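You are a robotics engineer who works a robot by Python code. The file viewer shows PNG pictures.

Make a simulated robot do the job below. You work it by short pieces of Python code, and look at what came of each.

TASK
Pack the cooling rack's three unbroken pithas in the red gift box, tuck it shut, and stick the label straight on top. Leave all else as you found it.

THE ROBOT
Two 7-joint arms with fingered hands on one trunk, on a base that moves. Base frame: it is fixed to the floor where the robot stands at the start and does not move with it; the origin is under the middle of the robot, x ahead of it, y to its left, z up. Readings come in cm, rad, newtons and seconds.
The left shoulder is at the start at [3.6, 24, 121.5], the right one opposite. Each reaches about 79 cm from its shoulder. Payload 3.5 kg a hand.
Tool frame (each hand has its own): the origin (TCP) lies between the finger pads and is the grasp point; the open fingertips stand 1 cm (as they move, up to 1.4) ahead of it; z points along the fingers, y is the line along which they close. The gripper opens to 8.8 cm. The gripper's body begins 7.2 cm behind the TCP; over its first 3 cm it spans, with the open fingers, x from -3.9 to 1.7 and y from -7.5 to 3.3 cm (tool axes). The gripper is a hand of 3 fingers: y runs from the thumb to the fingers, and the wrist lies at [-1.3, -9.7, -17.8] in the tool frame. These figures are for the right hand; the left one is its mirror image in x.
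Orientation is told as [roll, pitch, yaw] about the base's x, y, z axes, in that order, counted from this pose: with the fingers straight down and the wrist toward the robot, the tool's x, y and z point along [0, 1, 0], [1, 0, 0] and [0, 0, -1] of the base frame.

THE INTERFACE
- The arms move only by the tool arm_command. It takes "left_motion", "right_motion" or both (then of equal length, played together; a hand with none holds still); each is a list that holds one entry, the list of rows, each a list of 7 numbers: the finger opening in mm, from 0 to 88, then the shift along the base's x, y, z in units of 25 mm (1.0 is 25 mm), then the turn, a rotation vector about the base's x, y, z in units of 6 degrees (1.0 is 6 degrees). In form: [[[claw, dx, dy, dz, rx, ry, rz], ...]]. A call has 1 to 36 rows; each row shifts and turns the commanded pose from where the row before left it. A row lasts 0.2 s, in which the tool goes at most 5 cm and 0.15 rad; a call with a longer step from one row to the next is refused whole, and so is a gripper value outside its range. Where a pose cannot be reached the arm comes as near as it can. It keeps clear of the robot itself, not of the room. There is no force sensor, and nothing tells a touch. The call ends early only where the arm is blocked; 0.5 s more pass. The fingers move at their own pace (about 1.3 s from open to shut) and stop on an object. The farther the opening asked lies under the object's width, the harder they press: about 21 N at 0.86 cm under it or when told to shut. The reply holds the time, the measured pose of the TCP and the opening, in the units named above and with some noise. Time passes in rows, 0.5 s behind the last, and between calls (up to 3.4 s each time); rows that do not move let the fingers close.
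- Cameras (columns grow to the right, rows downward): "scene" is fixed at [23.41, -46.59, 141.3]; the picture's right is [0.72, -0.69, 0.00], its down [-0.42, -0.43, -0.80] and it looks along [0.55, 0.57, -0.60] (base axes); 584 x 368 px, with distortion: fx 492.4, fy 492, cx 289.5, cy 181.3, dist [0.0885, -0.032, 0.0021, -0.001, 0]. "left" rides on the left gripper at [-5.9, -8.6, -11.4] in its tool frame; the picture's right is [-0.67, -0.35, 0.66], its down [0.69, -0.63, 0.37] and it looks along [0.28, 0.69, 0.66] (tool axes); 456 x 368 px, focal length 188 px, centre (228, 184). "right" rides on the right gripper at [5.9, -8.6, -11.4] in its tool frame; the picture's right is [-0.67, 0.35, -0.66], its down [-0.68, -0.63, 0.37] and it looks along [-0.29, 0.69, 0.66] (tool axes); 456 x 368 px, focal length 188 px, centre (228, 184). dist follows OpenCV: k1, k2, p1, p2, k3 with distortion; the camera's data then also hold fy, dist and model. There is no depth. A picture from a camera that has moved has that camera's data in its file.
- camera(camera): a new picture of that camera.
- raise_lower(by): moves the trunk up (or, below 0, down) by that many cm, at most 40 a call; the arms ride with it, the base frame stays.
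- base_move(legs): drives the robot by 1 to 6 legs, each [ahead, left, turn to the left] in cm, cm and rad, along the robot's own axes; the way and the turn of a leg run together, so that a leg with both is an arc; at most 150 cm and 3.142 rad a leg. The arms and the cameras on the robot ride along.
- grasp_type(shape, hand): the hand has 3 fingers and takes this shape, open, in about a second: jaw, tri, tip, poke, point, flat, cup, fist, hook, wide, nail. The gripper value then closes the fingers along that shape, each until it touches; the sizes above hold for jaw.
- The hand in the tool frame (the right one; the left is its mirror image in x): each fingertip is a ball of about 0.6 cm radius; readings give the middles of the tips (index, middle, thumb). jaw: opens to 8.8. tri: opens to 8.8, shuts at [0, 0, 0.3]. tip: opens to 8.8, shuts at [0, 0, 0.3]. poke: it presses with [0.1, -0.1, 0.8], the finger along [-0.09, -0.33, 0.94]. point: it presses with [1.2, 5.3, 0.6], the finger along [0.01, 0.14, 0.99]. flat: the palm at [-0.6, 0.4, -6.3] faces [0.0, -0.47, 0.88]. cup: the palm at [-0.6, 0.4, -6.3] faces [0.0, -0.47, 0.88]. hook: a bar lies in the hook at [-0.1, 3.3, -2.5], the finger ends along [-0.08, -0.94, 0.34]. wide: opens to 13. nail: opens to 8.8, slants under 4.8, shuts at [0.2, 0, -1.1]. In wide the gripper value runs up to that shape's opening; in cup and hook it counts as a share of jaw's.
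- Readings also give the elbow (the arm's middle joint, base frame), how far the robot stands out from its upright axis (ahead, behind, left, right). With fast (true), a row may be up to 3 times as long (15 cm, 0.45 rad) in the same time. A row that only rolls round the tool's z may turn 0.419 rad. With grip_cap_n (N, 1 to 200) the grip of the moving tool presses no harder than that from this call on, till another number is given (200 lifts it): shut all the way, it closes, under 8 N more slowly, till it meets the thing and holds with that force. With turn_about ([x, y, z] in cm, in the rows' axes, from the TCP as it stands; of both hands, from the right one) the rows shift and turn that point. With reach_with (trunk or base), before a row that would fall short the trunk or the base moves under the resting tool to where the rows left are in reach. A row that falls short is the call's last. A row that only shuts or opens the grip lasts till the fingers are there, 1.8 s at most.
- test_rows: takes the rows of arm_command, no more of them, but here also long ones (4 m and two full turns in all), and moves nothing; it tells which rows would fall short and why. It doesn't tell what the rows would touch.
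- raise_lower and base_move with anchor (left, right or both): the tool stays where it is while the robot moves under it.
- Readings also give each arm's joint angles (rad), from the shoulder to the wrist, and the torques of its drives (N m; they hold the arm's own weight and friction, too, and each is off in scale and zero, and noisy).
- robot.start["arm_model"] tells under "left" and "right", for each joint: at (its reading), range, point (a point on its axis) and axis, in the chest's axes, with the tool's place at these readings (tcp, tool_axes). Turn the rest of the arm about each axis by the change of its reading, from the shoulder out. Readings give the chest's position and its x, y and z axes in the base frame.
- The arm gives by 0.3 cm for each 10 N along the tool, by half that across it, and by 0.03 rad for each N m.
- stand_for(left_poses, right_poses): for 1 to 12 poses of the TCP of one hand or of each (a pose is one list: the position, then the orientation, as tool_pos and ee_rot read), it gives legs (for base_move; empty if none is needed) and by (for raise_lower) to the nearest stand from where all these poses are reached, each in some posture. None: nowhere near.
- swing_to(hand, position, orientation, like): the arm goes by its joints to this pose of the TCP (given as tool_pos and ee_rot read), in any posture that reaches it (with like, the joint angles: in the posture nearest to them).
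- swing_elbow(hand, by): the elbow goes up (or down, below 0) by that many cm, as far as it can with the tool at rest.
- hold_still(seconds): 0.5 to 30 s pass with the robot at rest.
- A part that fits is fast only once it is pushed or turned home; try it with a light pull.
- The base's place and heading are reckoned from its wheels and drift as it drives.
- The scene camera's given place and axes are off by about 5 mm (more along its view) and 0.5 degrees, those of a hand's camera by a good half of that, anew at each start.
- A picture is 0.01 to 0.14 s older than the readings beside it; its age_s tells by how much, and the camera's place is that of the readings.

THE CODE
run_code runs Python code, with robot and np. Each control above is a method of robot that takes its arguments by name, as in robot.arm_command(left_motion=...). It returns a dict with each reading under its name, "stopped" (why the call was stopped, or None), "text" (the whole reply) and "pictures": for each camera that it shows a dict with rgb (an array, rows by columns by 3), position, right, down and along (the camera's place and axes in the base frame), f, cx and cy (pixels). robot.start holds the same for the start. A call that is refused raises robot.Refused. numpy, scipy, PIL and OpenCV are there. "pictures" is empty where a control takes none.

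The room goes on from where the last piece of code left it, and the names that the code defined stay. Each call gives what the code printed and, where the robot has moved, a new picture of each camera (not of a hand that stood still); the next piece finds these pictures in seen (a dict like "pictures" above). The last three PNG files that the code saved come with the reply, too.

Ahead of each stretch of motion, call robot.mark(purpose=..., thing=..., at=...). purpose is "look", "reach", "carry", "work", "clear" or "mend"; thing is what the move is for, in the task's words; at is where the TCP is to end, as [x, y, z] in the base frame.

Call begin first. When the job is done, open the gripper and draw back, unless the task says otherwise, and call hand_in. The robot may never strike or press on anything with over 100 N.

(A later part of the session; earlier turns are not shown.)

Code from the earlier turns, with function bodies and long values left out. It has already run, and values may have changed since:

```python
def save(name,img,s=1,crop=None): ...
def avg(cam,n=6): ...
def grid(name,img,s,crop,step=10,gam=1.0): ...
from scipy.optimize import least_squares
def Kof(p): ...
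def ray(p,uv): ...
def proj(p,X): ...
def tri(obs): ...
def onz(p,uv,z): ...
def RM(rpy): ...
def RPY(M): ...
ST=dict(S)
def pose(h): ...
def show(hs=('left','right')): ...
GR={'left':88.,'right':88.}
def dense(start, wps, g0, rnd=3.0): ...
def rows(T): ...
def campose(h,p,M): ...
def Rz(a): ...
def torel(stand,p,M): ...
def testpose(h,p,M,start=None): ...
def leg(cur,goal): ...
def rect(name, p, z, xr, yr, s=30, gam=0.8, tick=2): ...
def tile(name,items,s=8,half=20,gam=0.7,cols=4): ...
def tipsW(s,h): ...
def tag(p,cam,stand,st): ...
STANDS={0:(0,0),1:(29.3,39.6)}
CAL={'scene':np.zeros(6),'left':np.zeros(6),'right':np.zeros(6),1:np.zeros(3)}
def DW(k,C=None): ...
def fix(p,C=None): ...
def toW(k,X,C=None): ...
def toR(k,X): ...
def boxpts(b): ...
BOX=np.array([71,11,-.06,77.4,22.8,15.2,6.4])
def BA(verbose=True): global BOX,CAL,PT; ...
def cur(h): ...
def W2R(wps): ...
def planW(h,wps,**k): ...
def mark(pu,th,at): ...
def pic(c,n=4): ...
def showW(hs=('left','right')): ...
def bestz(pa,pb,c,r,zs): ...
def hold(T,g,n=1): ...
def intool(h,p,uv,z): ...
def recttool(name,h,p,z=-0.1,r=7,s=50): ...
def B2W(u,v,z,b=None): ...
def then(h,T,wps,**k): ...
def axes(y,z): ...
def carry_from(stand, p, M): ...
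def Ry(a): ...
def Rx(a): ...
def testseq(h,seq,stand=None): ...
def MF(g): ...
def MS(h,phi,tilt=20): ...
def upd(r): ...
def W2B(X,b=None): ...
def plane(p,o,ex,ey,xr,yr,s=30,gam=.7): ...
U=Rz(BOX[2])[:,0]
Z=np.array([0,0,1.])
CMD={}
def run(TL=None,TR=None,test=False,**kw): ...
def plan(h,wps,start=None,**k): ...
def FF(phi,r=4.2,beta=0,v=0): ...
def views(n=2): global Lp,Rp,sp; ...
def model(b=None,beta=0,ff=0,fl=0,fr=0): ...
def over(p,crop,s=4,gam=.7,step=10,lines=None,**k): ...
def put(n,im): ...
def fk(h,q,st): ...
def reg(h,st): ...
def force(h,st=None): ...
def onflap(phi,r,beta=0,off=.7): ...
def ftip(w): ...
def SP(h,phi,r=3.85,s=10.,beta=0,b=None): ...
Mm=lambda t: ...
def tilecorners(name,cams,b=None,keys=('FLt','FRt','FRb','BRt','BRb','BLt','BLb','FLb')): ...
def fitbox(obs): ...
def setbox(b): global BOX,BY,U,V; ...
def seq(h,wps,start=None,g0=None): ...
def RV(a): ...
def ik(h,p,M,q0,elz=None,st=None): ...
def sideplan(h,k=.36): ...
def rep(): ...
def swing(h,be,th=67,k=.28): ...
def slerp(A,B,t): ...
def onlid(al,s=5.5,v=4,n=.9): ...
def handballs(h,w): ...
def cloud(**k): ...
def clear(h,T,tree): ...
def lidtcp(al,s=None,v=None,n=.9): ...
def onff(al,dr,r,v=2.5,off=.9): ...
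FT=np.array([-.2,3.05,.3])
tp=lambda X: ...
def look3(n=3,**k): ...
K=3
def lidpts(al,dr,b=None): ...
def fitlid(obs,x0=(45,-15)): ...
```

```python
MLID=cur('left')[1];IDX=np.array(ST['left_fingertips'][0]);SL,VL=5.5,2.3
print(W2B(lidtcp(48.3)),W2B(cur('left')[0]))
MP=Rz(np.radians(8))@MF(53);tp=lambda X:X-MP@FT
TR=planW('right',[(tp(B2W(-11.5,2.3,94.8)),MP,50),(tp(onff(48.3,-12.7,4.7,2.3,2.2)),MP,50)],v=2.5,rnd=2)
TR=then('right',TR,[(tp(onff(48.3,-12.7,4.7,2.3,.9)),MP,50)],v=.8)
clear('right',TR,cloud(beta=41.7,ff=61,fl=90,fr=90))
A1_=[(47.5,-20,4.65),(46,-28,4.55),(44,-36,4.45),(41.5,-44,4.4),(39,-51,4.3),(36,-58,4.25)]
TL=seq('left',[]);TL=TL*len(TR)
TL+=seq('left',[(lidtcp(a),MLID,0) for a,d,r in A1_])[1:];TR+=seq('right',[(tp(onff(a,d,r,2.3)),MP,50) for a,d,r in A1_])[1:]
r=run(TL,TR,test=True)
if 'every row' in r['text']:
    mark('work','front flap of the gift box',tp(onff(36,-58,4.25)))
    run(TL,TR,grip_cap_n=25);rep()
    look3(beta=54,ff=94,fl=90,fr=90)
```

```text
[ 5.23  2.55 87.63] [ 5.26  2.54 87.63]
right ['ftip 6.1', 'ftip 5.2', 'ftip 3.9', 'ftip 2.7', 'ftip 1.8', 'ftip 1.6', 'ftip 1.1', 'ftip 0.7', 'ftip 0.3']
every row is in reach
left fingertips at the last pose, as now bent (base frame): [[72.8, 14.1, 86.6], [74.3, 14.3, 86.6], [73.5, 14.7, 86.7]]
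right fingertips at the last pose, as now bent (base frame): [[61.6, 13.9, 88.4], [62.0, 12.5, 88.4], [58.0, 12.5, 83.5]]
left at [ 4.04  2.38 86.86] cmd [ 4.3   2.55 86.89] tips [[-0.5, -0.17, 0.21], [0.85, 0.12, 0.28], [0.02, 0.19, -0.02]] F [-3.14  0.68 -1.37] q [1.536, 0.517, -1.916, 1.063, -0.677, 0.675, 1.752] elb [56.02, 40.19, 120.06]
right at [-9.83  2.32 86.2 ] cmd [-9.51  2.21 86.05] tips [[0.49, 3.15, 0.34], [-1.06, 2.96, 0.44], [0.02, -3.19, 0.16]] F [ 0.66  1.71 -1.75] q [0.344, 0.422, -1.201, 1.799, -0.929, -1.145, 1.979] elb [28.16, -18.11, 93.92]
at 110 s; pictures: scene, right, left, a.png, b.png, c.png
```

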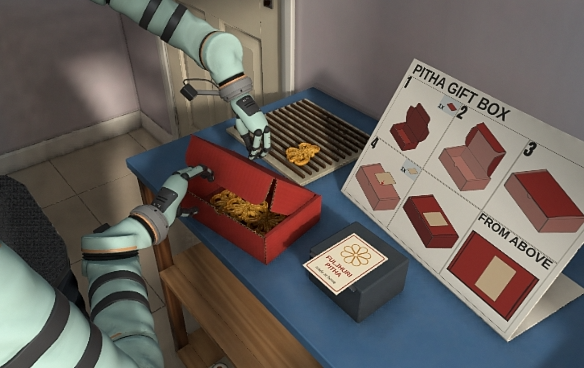

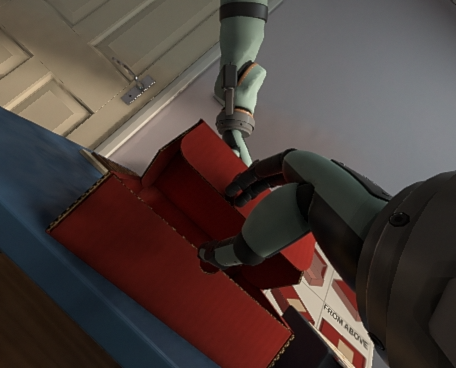

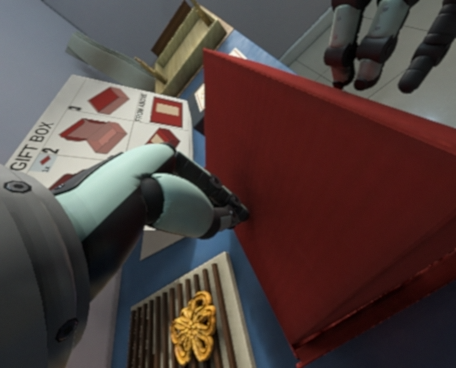

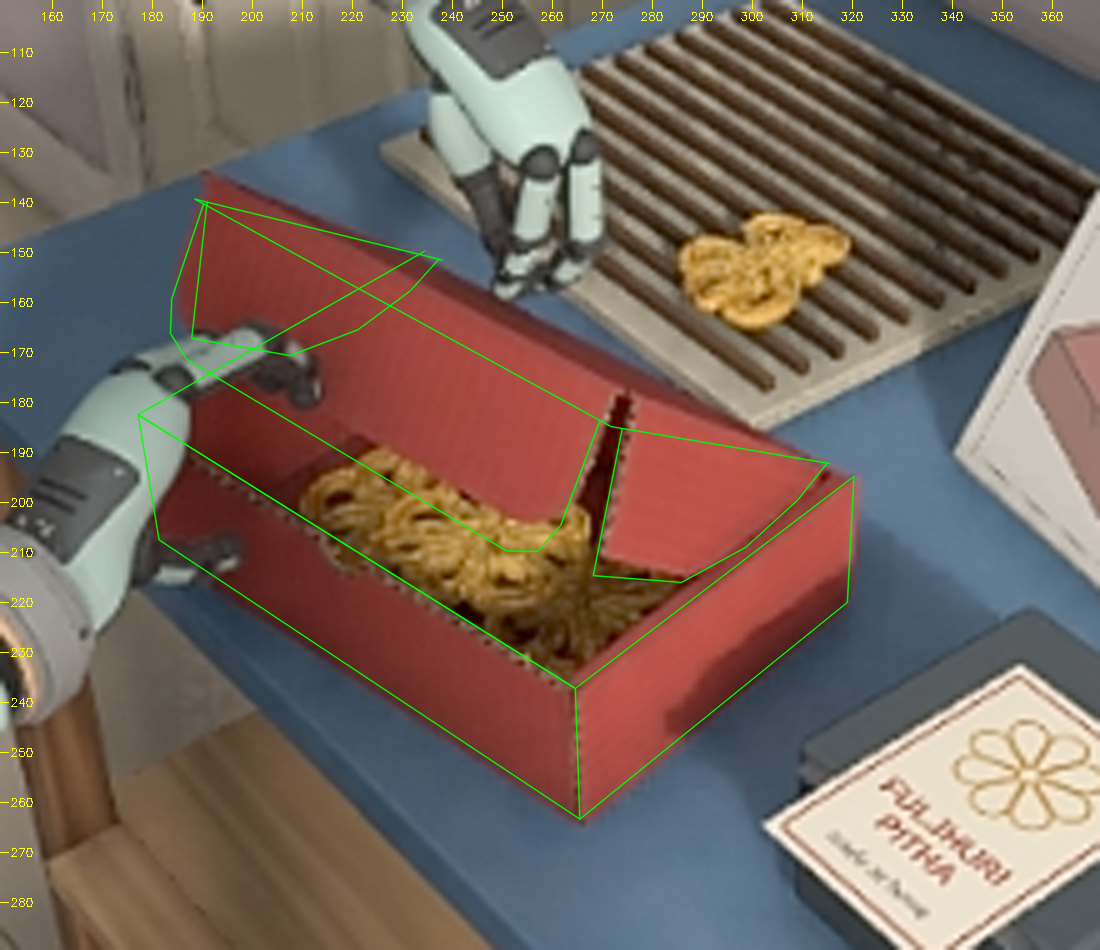

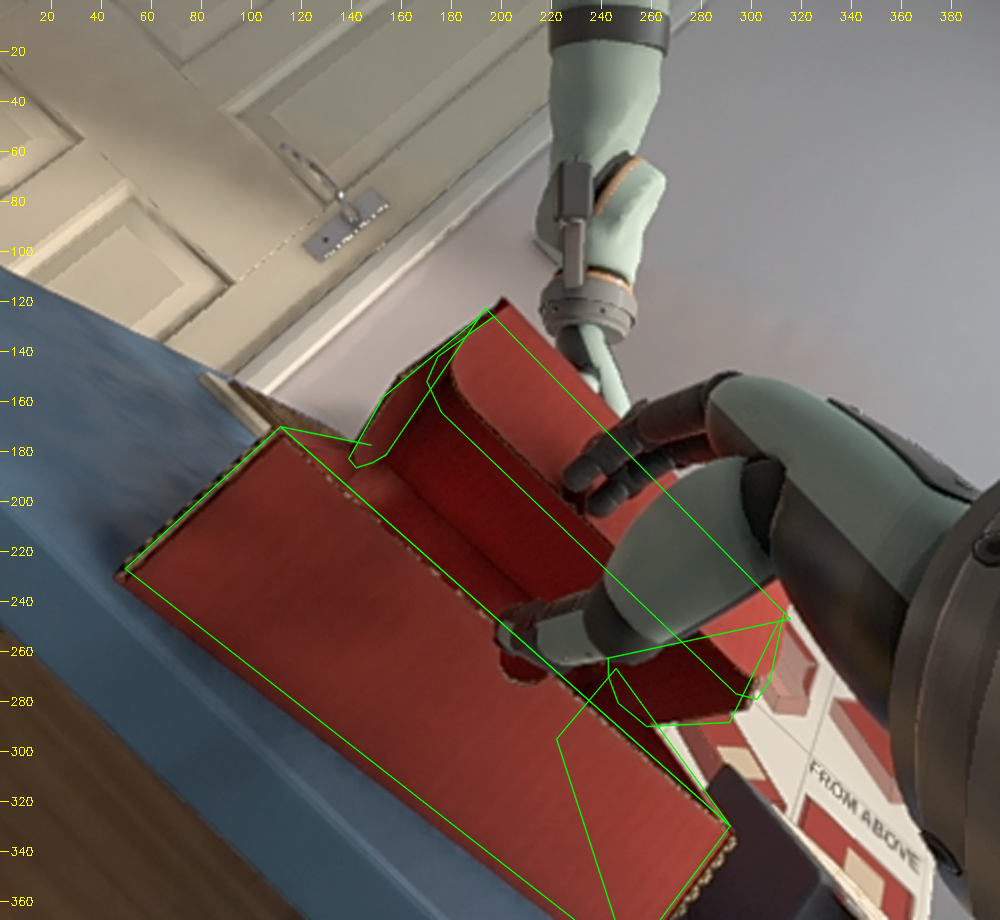

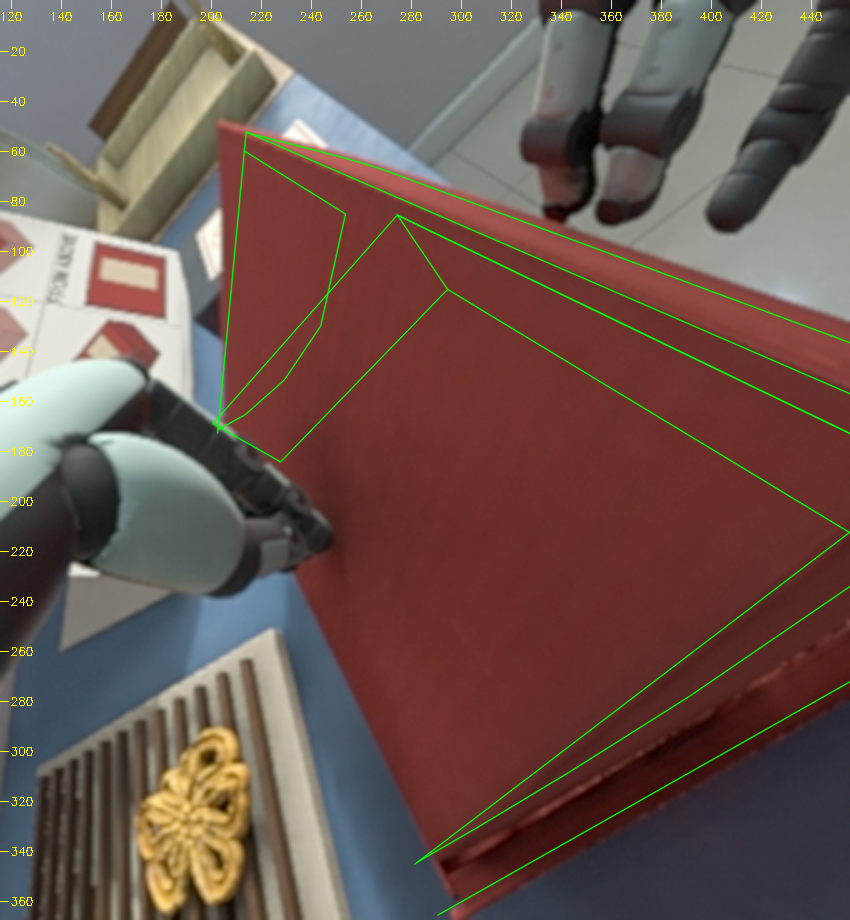

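```python
grid('a.png',sp['rgb'],6,(165,110,345,275),gam=.7);grid('b.png',Rp['rgb'],4,(30,105,330,368),gam=.6)
```

```text
at 110 s; pictures: a.png, b.png
```

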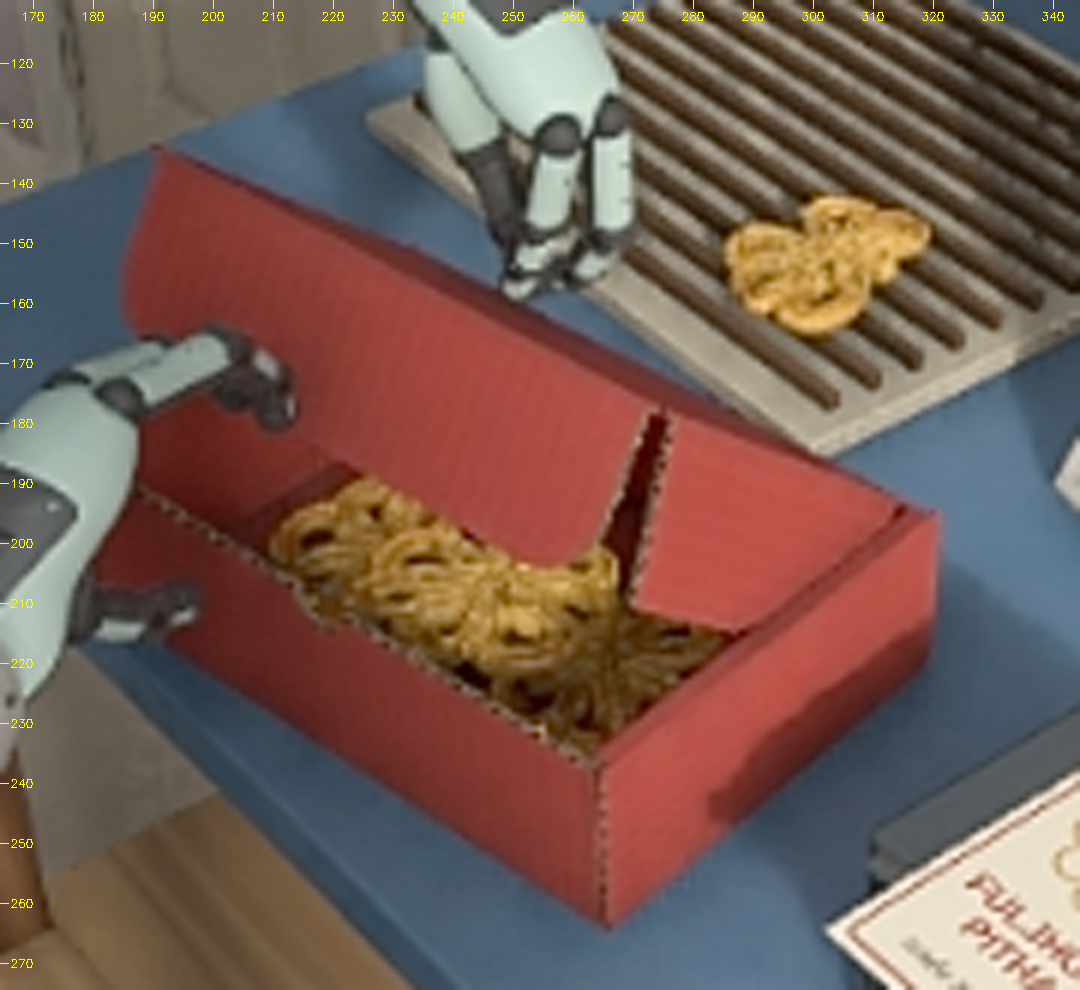

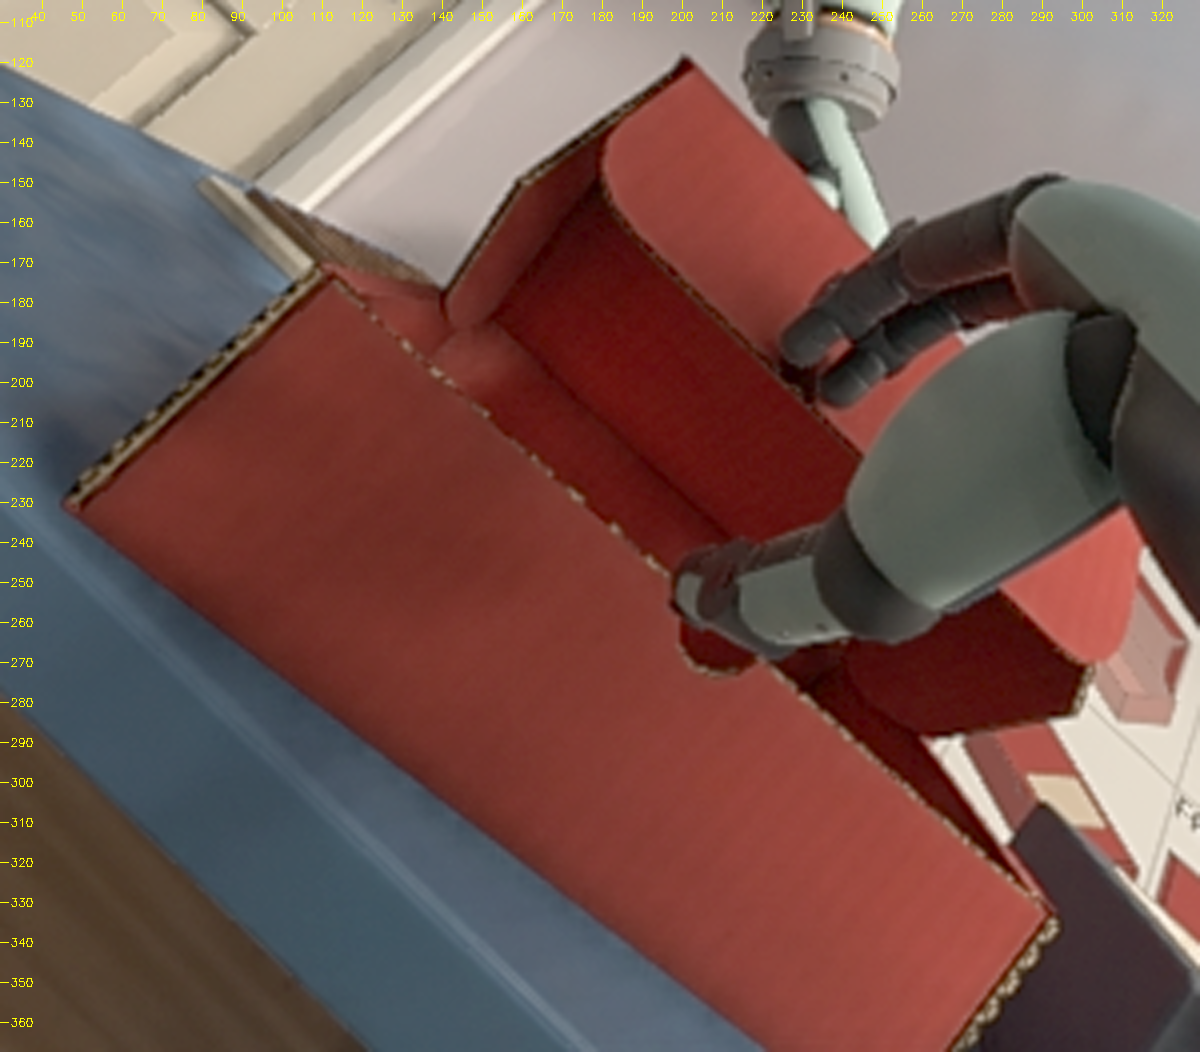

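```python
setbox(fitbox([(sp,'FRb',(266,264.5)),(sp,'BRt',(321.3,195)),(sp,'BRb',(319.3,220.3)),(Rp,'FLb',(45,231)),(Rp,'FRt',(294.5,333)),(Rp,'FLt',(109,170))]))
al,dr=fitlid([(sp,'cR',(274,178.5)),(sp,'cL',(191.5,135)),(sp,'sR',(269.7,210.5)),(sp,'tR',(251,202.7)),(Rp,'cL',(200.5,121)),(Rp,'sL',(160,150.5)),(Rp,'sR',(299,283))],(39,-53))
def where(al,dr):
    a,d=np.radians([al,dr])
    for h in('left','right'):
        for t in W2B(toW(K,tipsW(ST,h))):
            x=np.array([7.6-t[0],t[2]-82.7])
            if h=='right': x=x-14.85*np.array([np.cos(a),np.sin(a)]);g=d
            else: g=a
            print(h,'along %.2f off %.2f'%(x@[np.cos(g),np.sin(g)],x@[-np.sin(g),np.cos(g)]),t)
where(al,dr);print(boxpts(BOX)['FLb'])
```

```text
box [69.3254, 11.9187, 0.1001] res [-0.71  0.11 -2.35  0.09 -1.62  0.   -0.01 -0.19 -0.34 -0.25  1.17  1.22]
alpha,dir [ 40.73 -55.49] res [-1.21 -0.18 -1.96  0.52 -0.35 -0.01 -0.04  0.96  2.01 -1.14 -0.02 -0.37 -0.45 -0.48]
left along 5.24 off 0.70 [ 4.09  2.53 86.65]
left along 4.18 off 1.52 [ 5.42  2.19 86.57]
left along 5.01 off 1.20 [ 4.59  2.15 86.88]
right along 5.20 off 0.74 [-7.21  3.32 88.52]
right along 5.29 off 0.50 [-7.06  1.77 88.31]
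right along 11.48 off 1.10 [-11.06   2.38  83.55]
[60.56 22.71 76.31]
at 110 s; pictures: none, as the robot has not moved
```

```python
def cmdW(h):
    p,M=CMD.get(h) or pose(h);return toW(K,p),DW(K)[0]@M
def moved(p,b0,b1): return B2W(*W2B(p,b0),b=b1)
b0=BOX.copy();pl,Ml=cmdW('left');pr,Mr=cmdW('right')
WL=[];WR=[]
for t in np.linspace(0,1,7)[1:]:
    b1=b0.copy();b1[0]+=1.9*t;b1[1]+=-.1*t;b1[2]-=.09*t
    WL.append((moved(pl-.25*t*U-.15*t*Z,b0,b1),Ml,0));WR.append((moved(pr+.8*min(1,2*t)*U,b0,b1),Mr,50))
TL,TR=seq('left',WL),seq('right',WR);r=run(TL,TR,test=True)
if 'every row' in r['text']:
    mark('work','red gift box',WR[-1][0]);run(TL,TR);rep()
    views(3);put('a.png',over(sp,(165,110,345,275),s=6,b=b1,beta=51,ff=108,fl=90,fr=90));put('b.png',over(Rp,(30,105,330,368),s=4,gam=.6,b=b1,beta=51,ff=108,fl=90,fr=90))
```

```text
every row is in reach
left fingertips at the last pose, as now bent (base frame): [[74.8, 14.0, 86.5], [76.2, 13.8, 86.4], [75.4, 13.6, 86.7]]
right fingertips at the last pose, as now bent (base frame): [[64.5, 14.6, 88.4], [64.8, 13.1, 88.2], [60.9, 13.2, 83.4]]
left at [ 6.47  1.76 86.95] cmd [ 6.68  1.8  86.74] tips [[-0.48, -0.24, 0.13], [0.85, 0.12, 0.28], [0.02, 0.19, -0.02]] F [-1.58  0.19 -2.83] q [1.511, 0.447, -1.89, 0.895, -0.679, 0.782, 1.676] elb [55.95, 38.52, 118.84]
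right at [-6.47  2.86 86.06] cmd [-6.04  2.89 86.05] tips [[0.49, 3.15, 0.34], [-0.91, 3.06, 0.29], [0.02, -3.19, 0.16]] F [ 3.1   1.26 -1.09] q [0.412, 0.387, -1.185, 1.717, -0.895, -1.119, 1.995] elb [30.36, -17.05, 94.47]
at 112 s; pictures: scene, right, left, a.png, b.png
```

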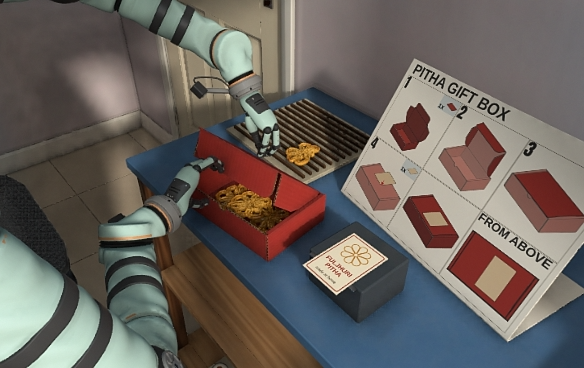

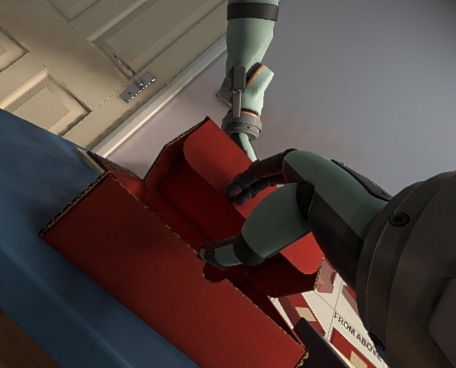

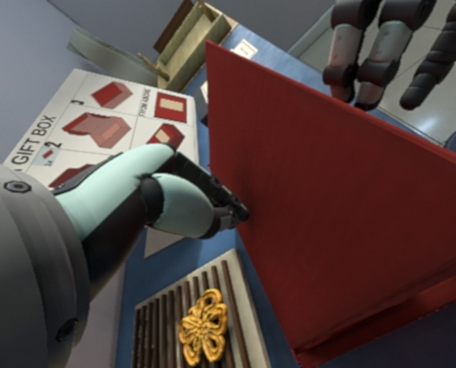

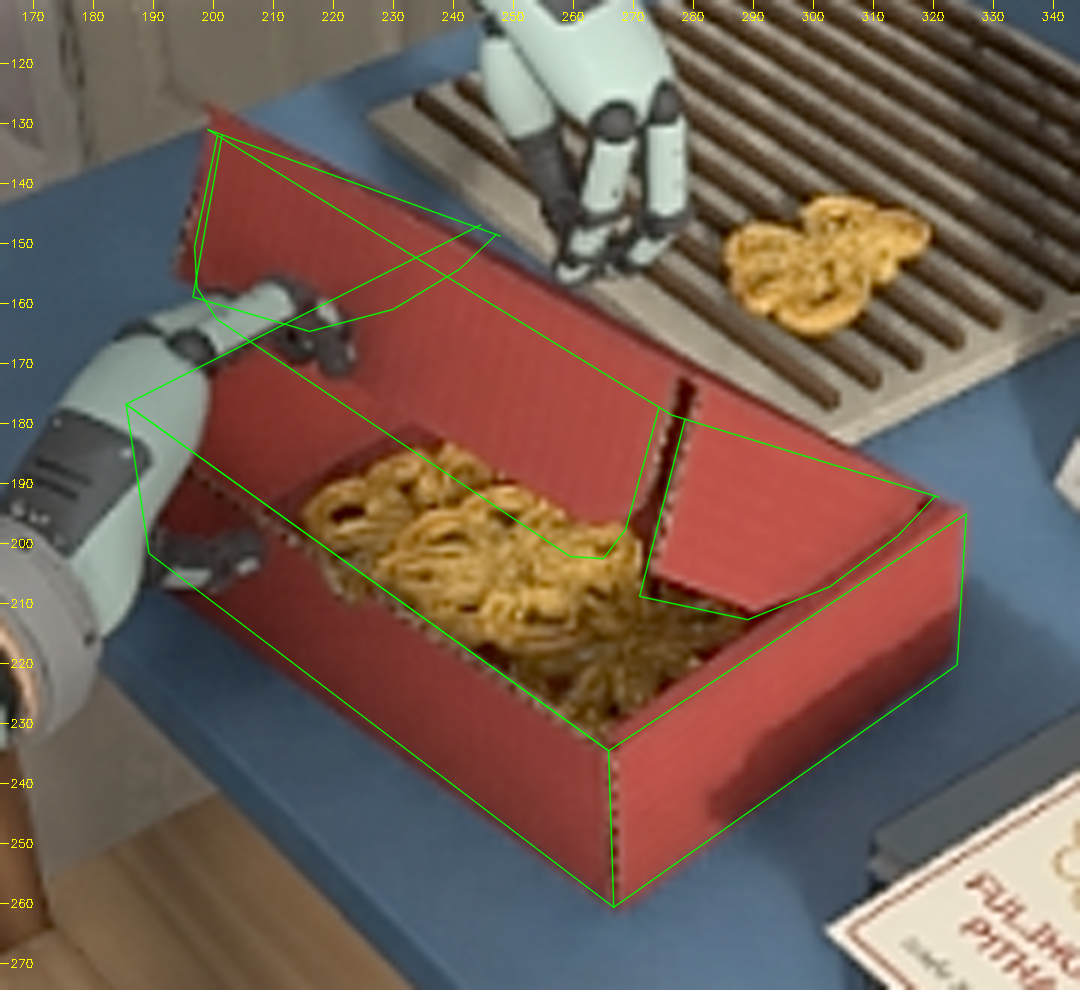

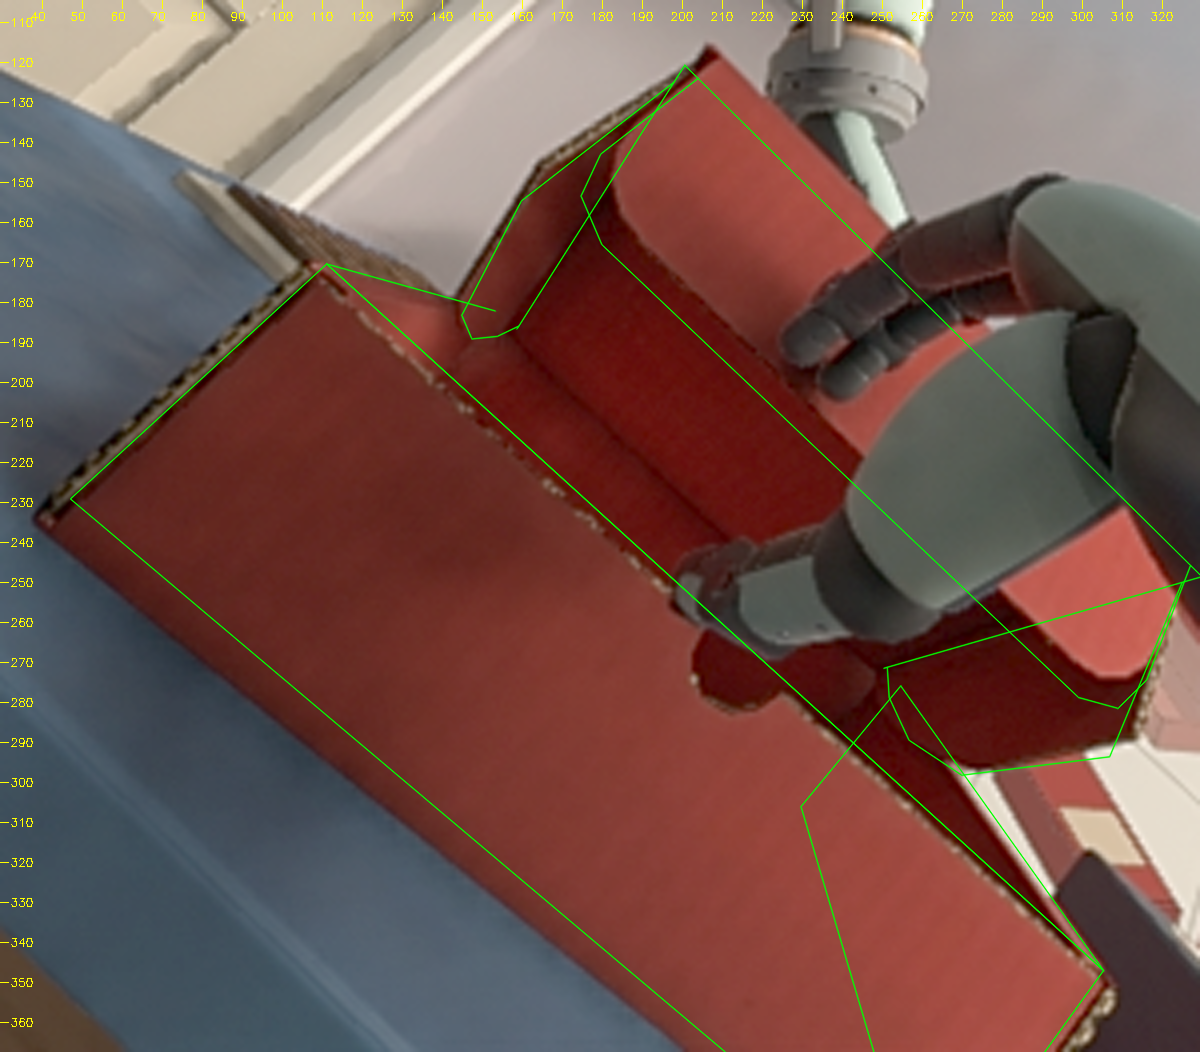

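```python
setbox(fitbox([(sp,'FRb',(267.3,261.5)),(sp,'BRt',(326,194.5)),(sp,'BRb',(324.3,220.3)),(Rp,'FLb',(37.5,234.5)),(Rp,'FRt',(308.5,351)),(Rp,'FLt',(107,169.5))]))
al,dr=fitlid([(sp,'cR',(278.7,173)),(sp,'cL',(200,127.5)),(sp,'sR',(272.5,205)),(sp,'tR',(259,196)),(Rp,'cL',(207,117.5)),(Rp,'sL',(164,145.5)),(Rp,'sR',(313,289))],(39,-63))
where(al,dr);print(boxpts(BOX)['FLb'])
```

```text
box [70.562, 11.8541, 0.0482] res [-0.55  0.48 -2.68  0.26 -2.42 -0.34  0.24 -0.09 -0.07 -0.45  0.19  1.45]
alpha,dir [ 43.15 -66.08] res [-1.44 -0.03 -1.66  1.23 -0.21  0.33  0.13  1.43  1.52 -0.44  1.42  0.65  0.68 -0.8 ]
left along 4.97 off 0.99 [ 4.66  2.45 86.82]
left along 3.89 off 1.79 [ 5.99  2.11 86.67]
left along 4.70 off 1.45 [ 5.16  2.02 86.97]
right along 5.13 off 0.52 [-5.8   3.5  88.37]
right along 5.11 off 0.38 [-5.65  2.1  88.34]
right along 11.22 off 2.00 [-9.61  2.36 83.41]
[62.37 23.08 76.31]
at 112 s; pictures: none, as the robot has not moved
```

```python
def stroke(cur_,tgt,n=7):
    # (alpha, dir, r, s, press) now and wanted; increments from the commanded poses
    pl,Ml=cmdW('left');pr,Mr=cmdW('right');WL=[];WR=[];c=np.array(cur_,float);g=np.array(tgt,float)
    for t in np.linspace(0,1,n+1)[1:]:
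        x=c+(g-c)*t
        WL.append((pl+onlid(x[0],x[3],0,.9-x[4])-onlid(c[0],c[3],0,.9-c[4]),Ml,0));WR.append((pr+onff(*x[:3])-onff(*c[:3]),Mr,GR['right']))
    return seq('left',WL),seq('right',WR),WR[-1][0]
TL,TR,e=stroke((43.1,-66,5.1,5.0,0),(32,-79,4.8,7.7,.1));r=run(TL,TR,test=True)
def look2(al,dr):
    views(3);k=dict(beta=90-al,ff=al-dr,fl=90,fr=90);put('a.png',over(sp,(165,120,345,275),s=6,**k));put('b.png',over(Rp,(30,95,350,368),s=4,gam=.6,**k))
if 'every row' in r['text']:
    mark('work','front flap of the gift box',e);run(TL,TR);rep();look2(32,-79)
```

```text
every row is in reach
left fingertips at the last pose, as now bent (base frame): [[71.7, 13.8, 87.3], [73.1, 13.6, 87.1], [72.3, 13.5, 87.4]]
right fingertips at the last pose, as now bent (base frame): [[63.9, 14.6, 85.9], [64.2, 13.2, 85.9], [60.2, 13.2, 80.9]]
left at [ 2.21  2.2  87.52] cmd [ 2.27  2.26 87.42] tips [[-0.47, -0.22, 0.23], [0.86, 0.17, 0.33], [0.13, 0.2, 0.06]] F [-3.39  0.22 -2.34] q [1.566, 0.531, -1.934, 1.134, -0.675, 0.623, 1.812] elb [55.91, 40.56, 121.37]
right at [-8.32  2.59 83.57] cmd [-8.07  2.69 83.52] tips [[0.49, 3.15, 0.34], [-0.91, 3.06, 0.29], [0.02, -3.19, 0.16]] F [ 4.89  2.13 -2.65] q [0.389, 0.37, -1.204, 1.635, -0.983, -1.11, 2.084] elb [29.78, -17.04, 94.17]
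at 114 s; pictures: scene, right, left, a.png, b.png
```

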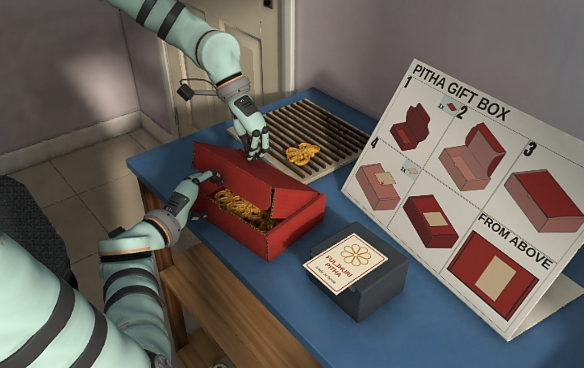

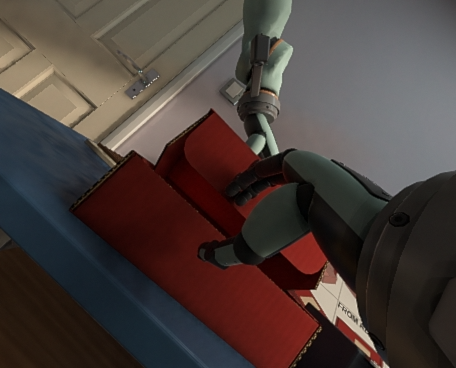

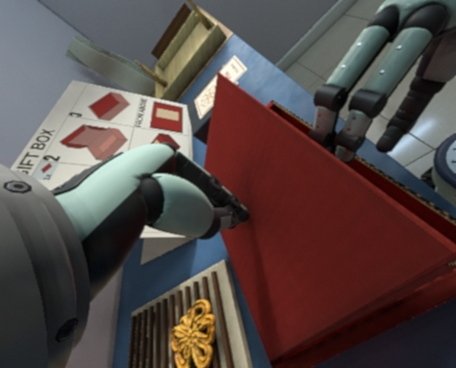

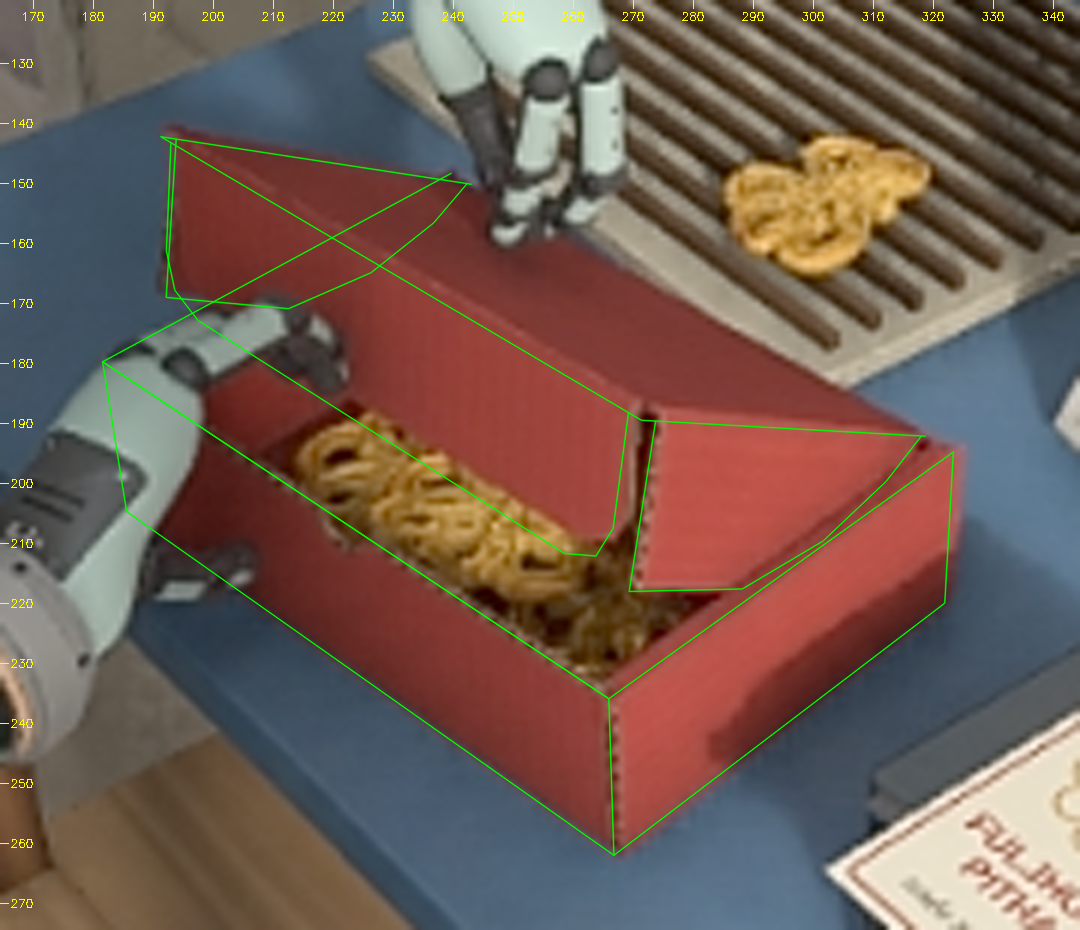

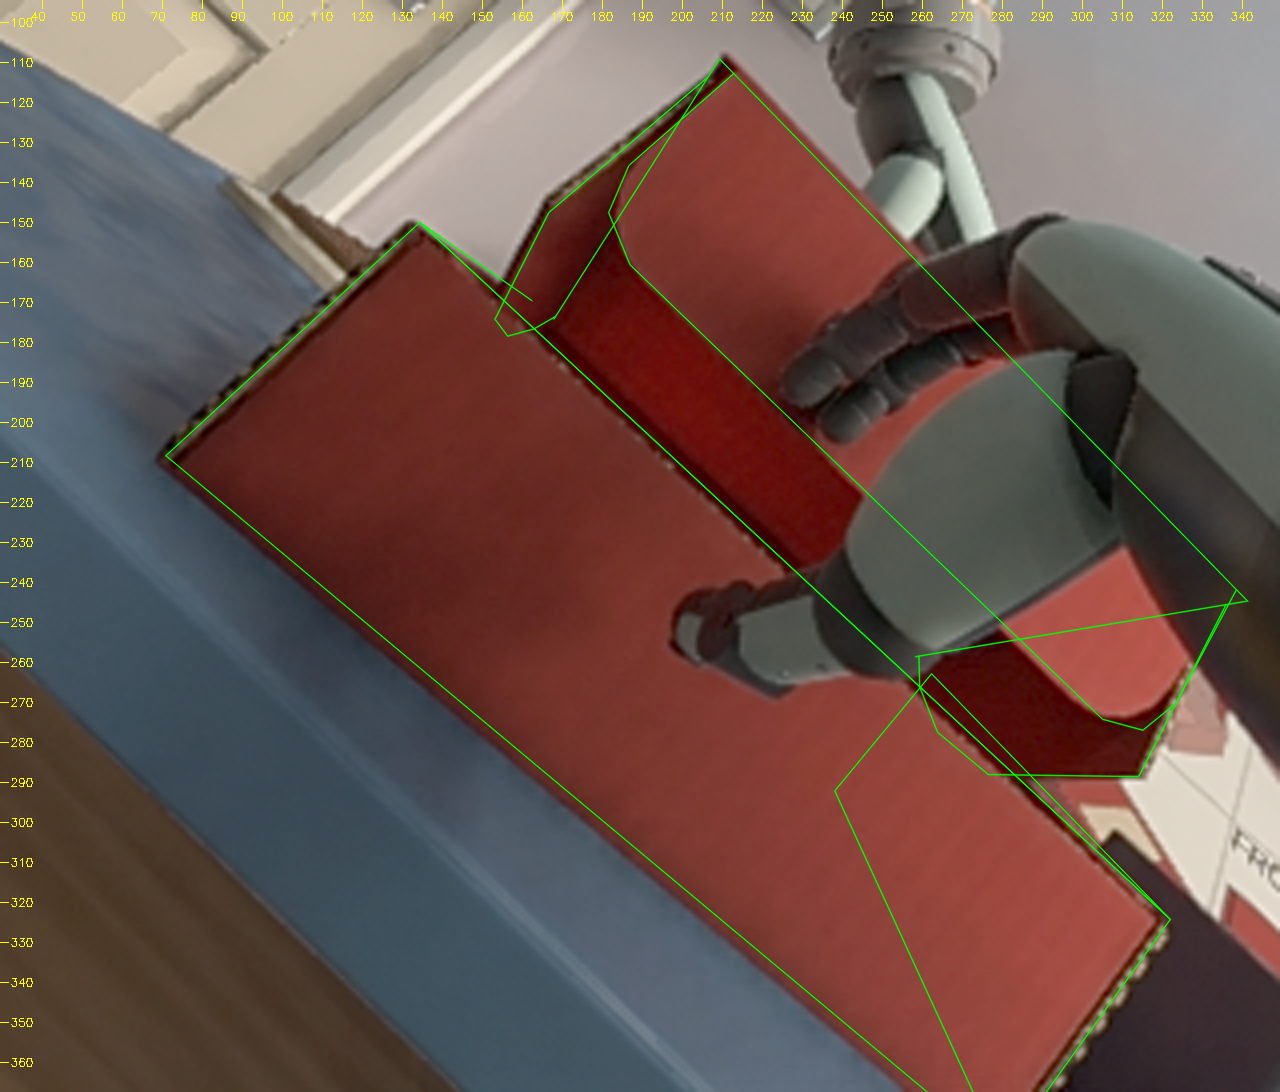

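```python
al,dr=fitlid([(sp,'cR',(272,187.5)),(sp,'cL',(193,141)),(sp,'sR',(270.5,217)),(Rp,'cL',(211,109.5)),(Rp,'sL',(166.5,145.5)),(Rp,'sR',(314.5,289)),(Rp,'tR',(302,271))],(32,-79));where(al,dr)
TL,TR,e=stroke((32.3,-79,4.75,7.7,0),(21,-90,4.25,11,.12));r=run(TL,TR,test=True)
clear('right',TR,cloud(beta=69,ff=111,fl=90,fr=90))
if 'every row' in r['text']:
    mark('work','front flap of the gift box',e);run(TL,TR);rep();look2(21,-90);put('c.png',over(Lp,(156,30,456,368),s=3,beta=69,ff=111,fl=90,fr=90))
```

```text
alpha,dir [ 32.56 -80.93] res [-1.66  0.41 -0.51  1.1  -0.52  0.78  1.15  1.35 -0.1  -0.03  1.07 -0.65  0.17 -0.41]
left along 7.42 off 0.71 [ 1.73  2.41 87.29]
left along 6.23 off 1.34 [ 3.07  2.04 87.19]
left along 7.00 off 1.18 [ 2.34  2.   87.46]
right along 4.96 off 0.58 [-6.27  3.44 85.89]
right along 4.97 off 0.44 [-6.13  2.04 85.85]
right along 10.46 off 3.55 [-10.07   2.3   80.92]
every row is in reach
left fingertips at the last pose, as now bent (base frame): [[67.7, 13.7, 87.0], [69.2, 13.3, 86.9], [68.5, 13.3, 87.2]]
right fingertips at the last pose, as now bent (base frame): [[63.5, 14.6, 83.5], [63.8, 13.2, 83.5], [59.8, 13.2, 78.5]]
right ['ftip -0.6', 'ftip -0.6', 'ftip -0.5', 'ftip -0.5', 'ftip -0.5', 'ftip -0.5', 'ftip -0.5', 'ftip -0.6']
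left at [-1.67  2.2  87.45] cmd [-1.69  2.26 87.22] tips [[-0.5, -0.32, 0.26], [0.88, 0.04, 0.29], [0.13, 0.2, 0.06]] F [-5.   -0.19 -5.14] q [1.621, 0.583, -2.004, 1.36, -0.667, 0.44, 1.957] elb [55.99, 41.66, 123.27]
right at [-8.73  2.65 81.24] cmd [-8.49  2.69 81.15] tips [[0.49, 3.15, 0.34], [-0.9, 3.04, 0.41], [0.02, -3.19, 0.16]] F [4.14 1.63 1.19] q [0.377, 0.349, -1.223, 1.546, -1.059, -1.103, 2.178] elb [29.41, -16.23, 93.75]
at 116 s; pictures: scene, right, left, a.png, b.png, c.png
```

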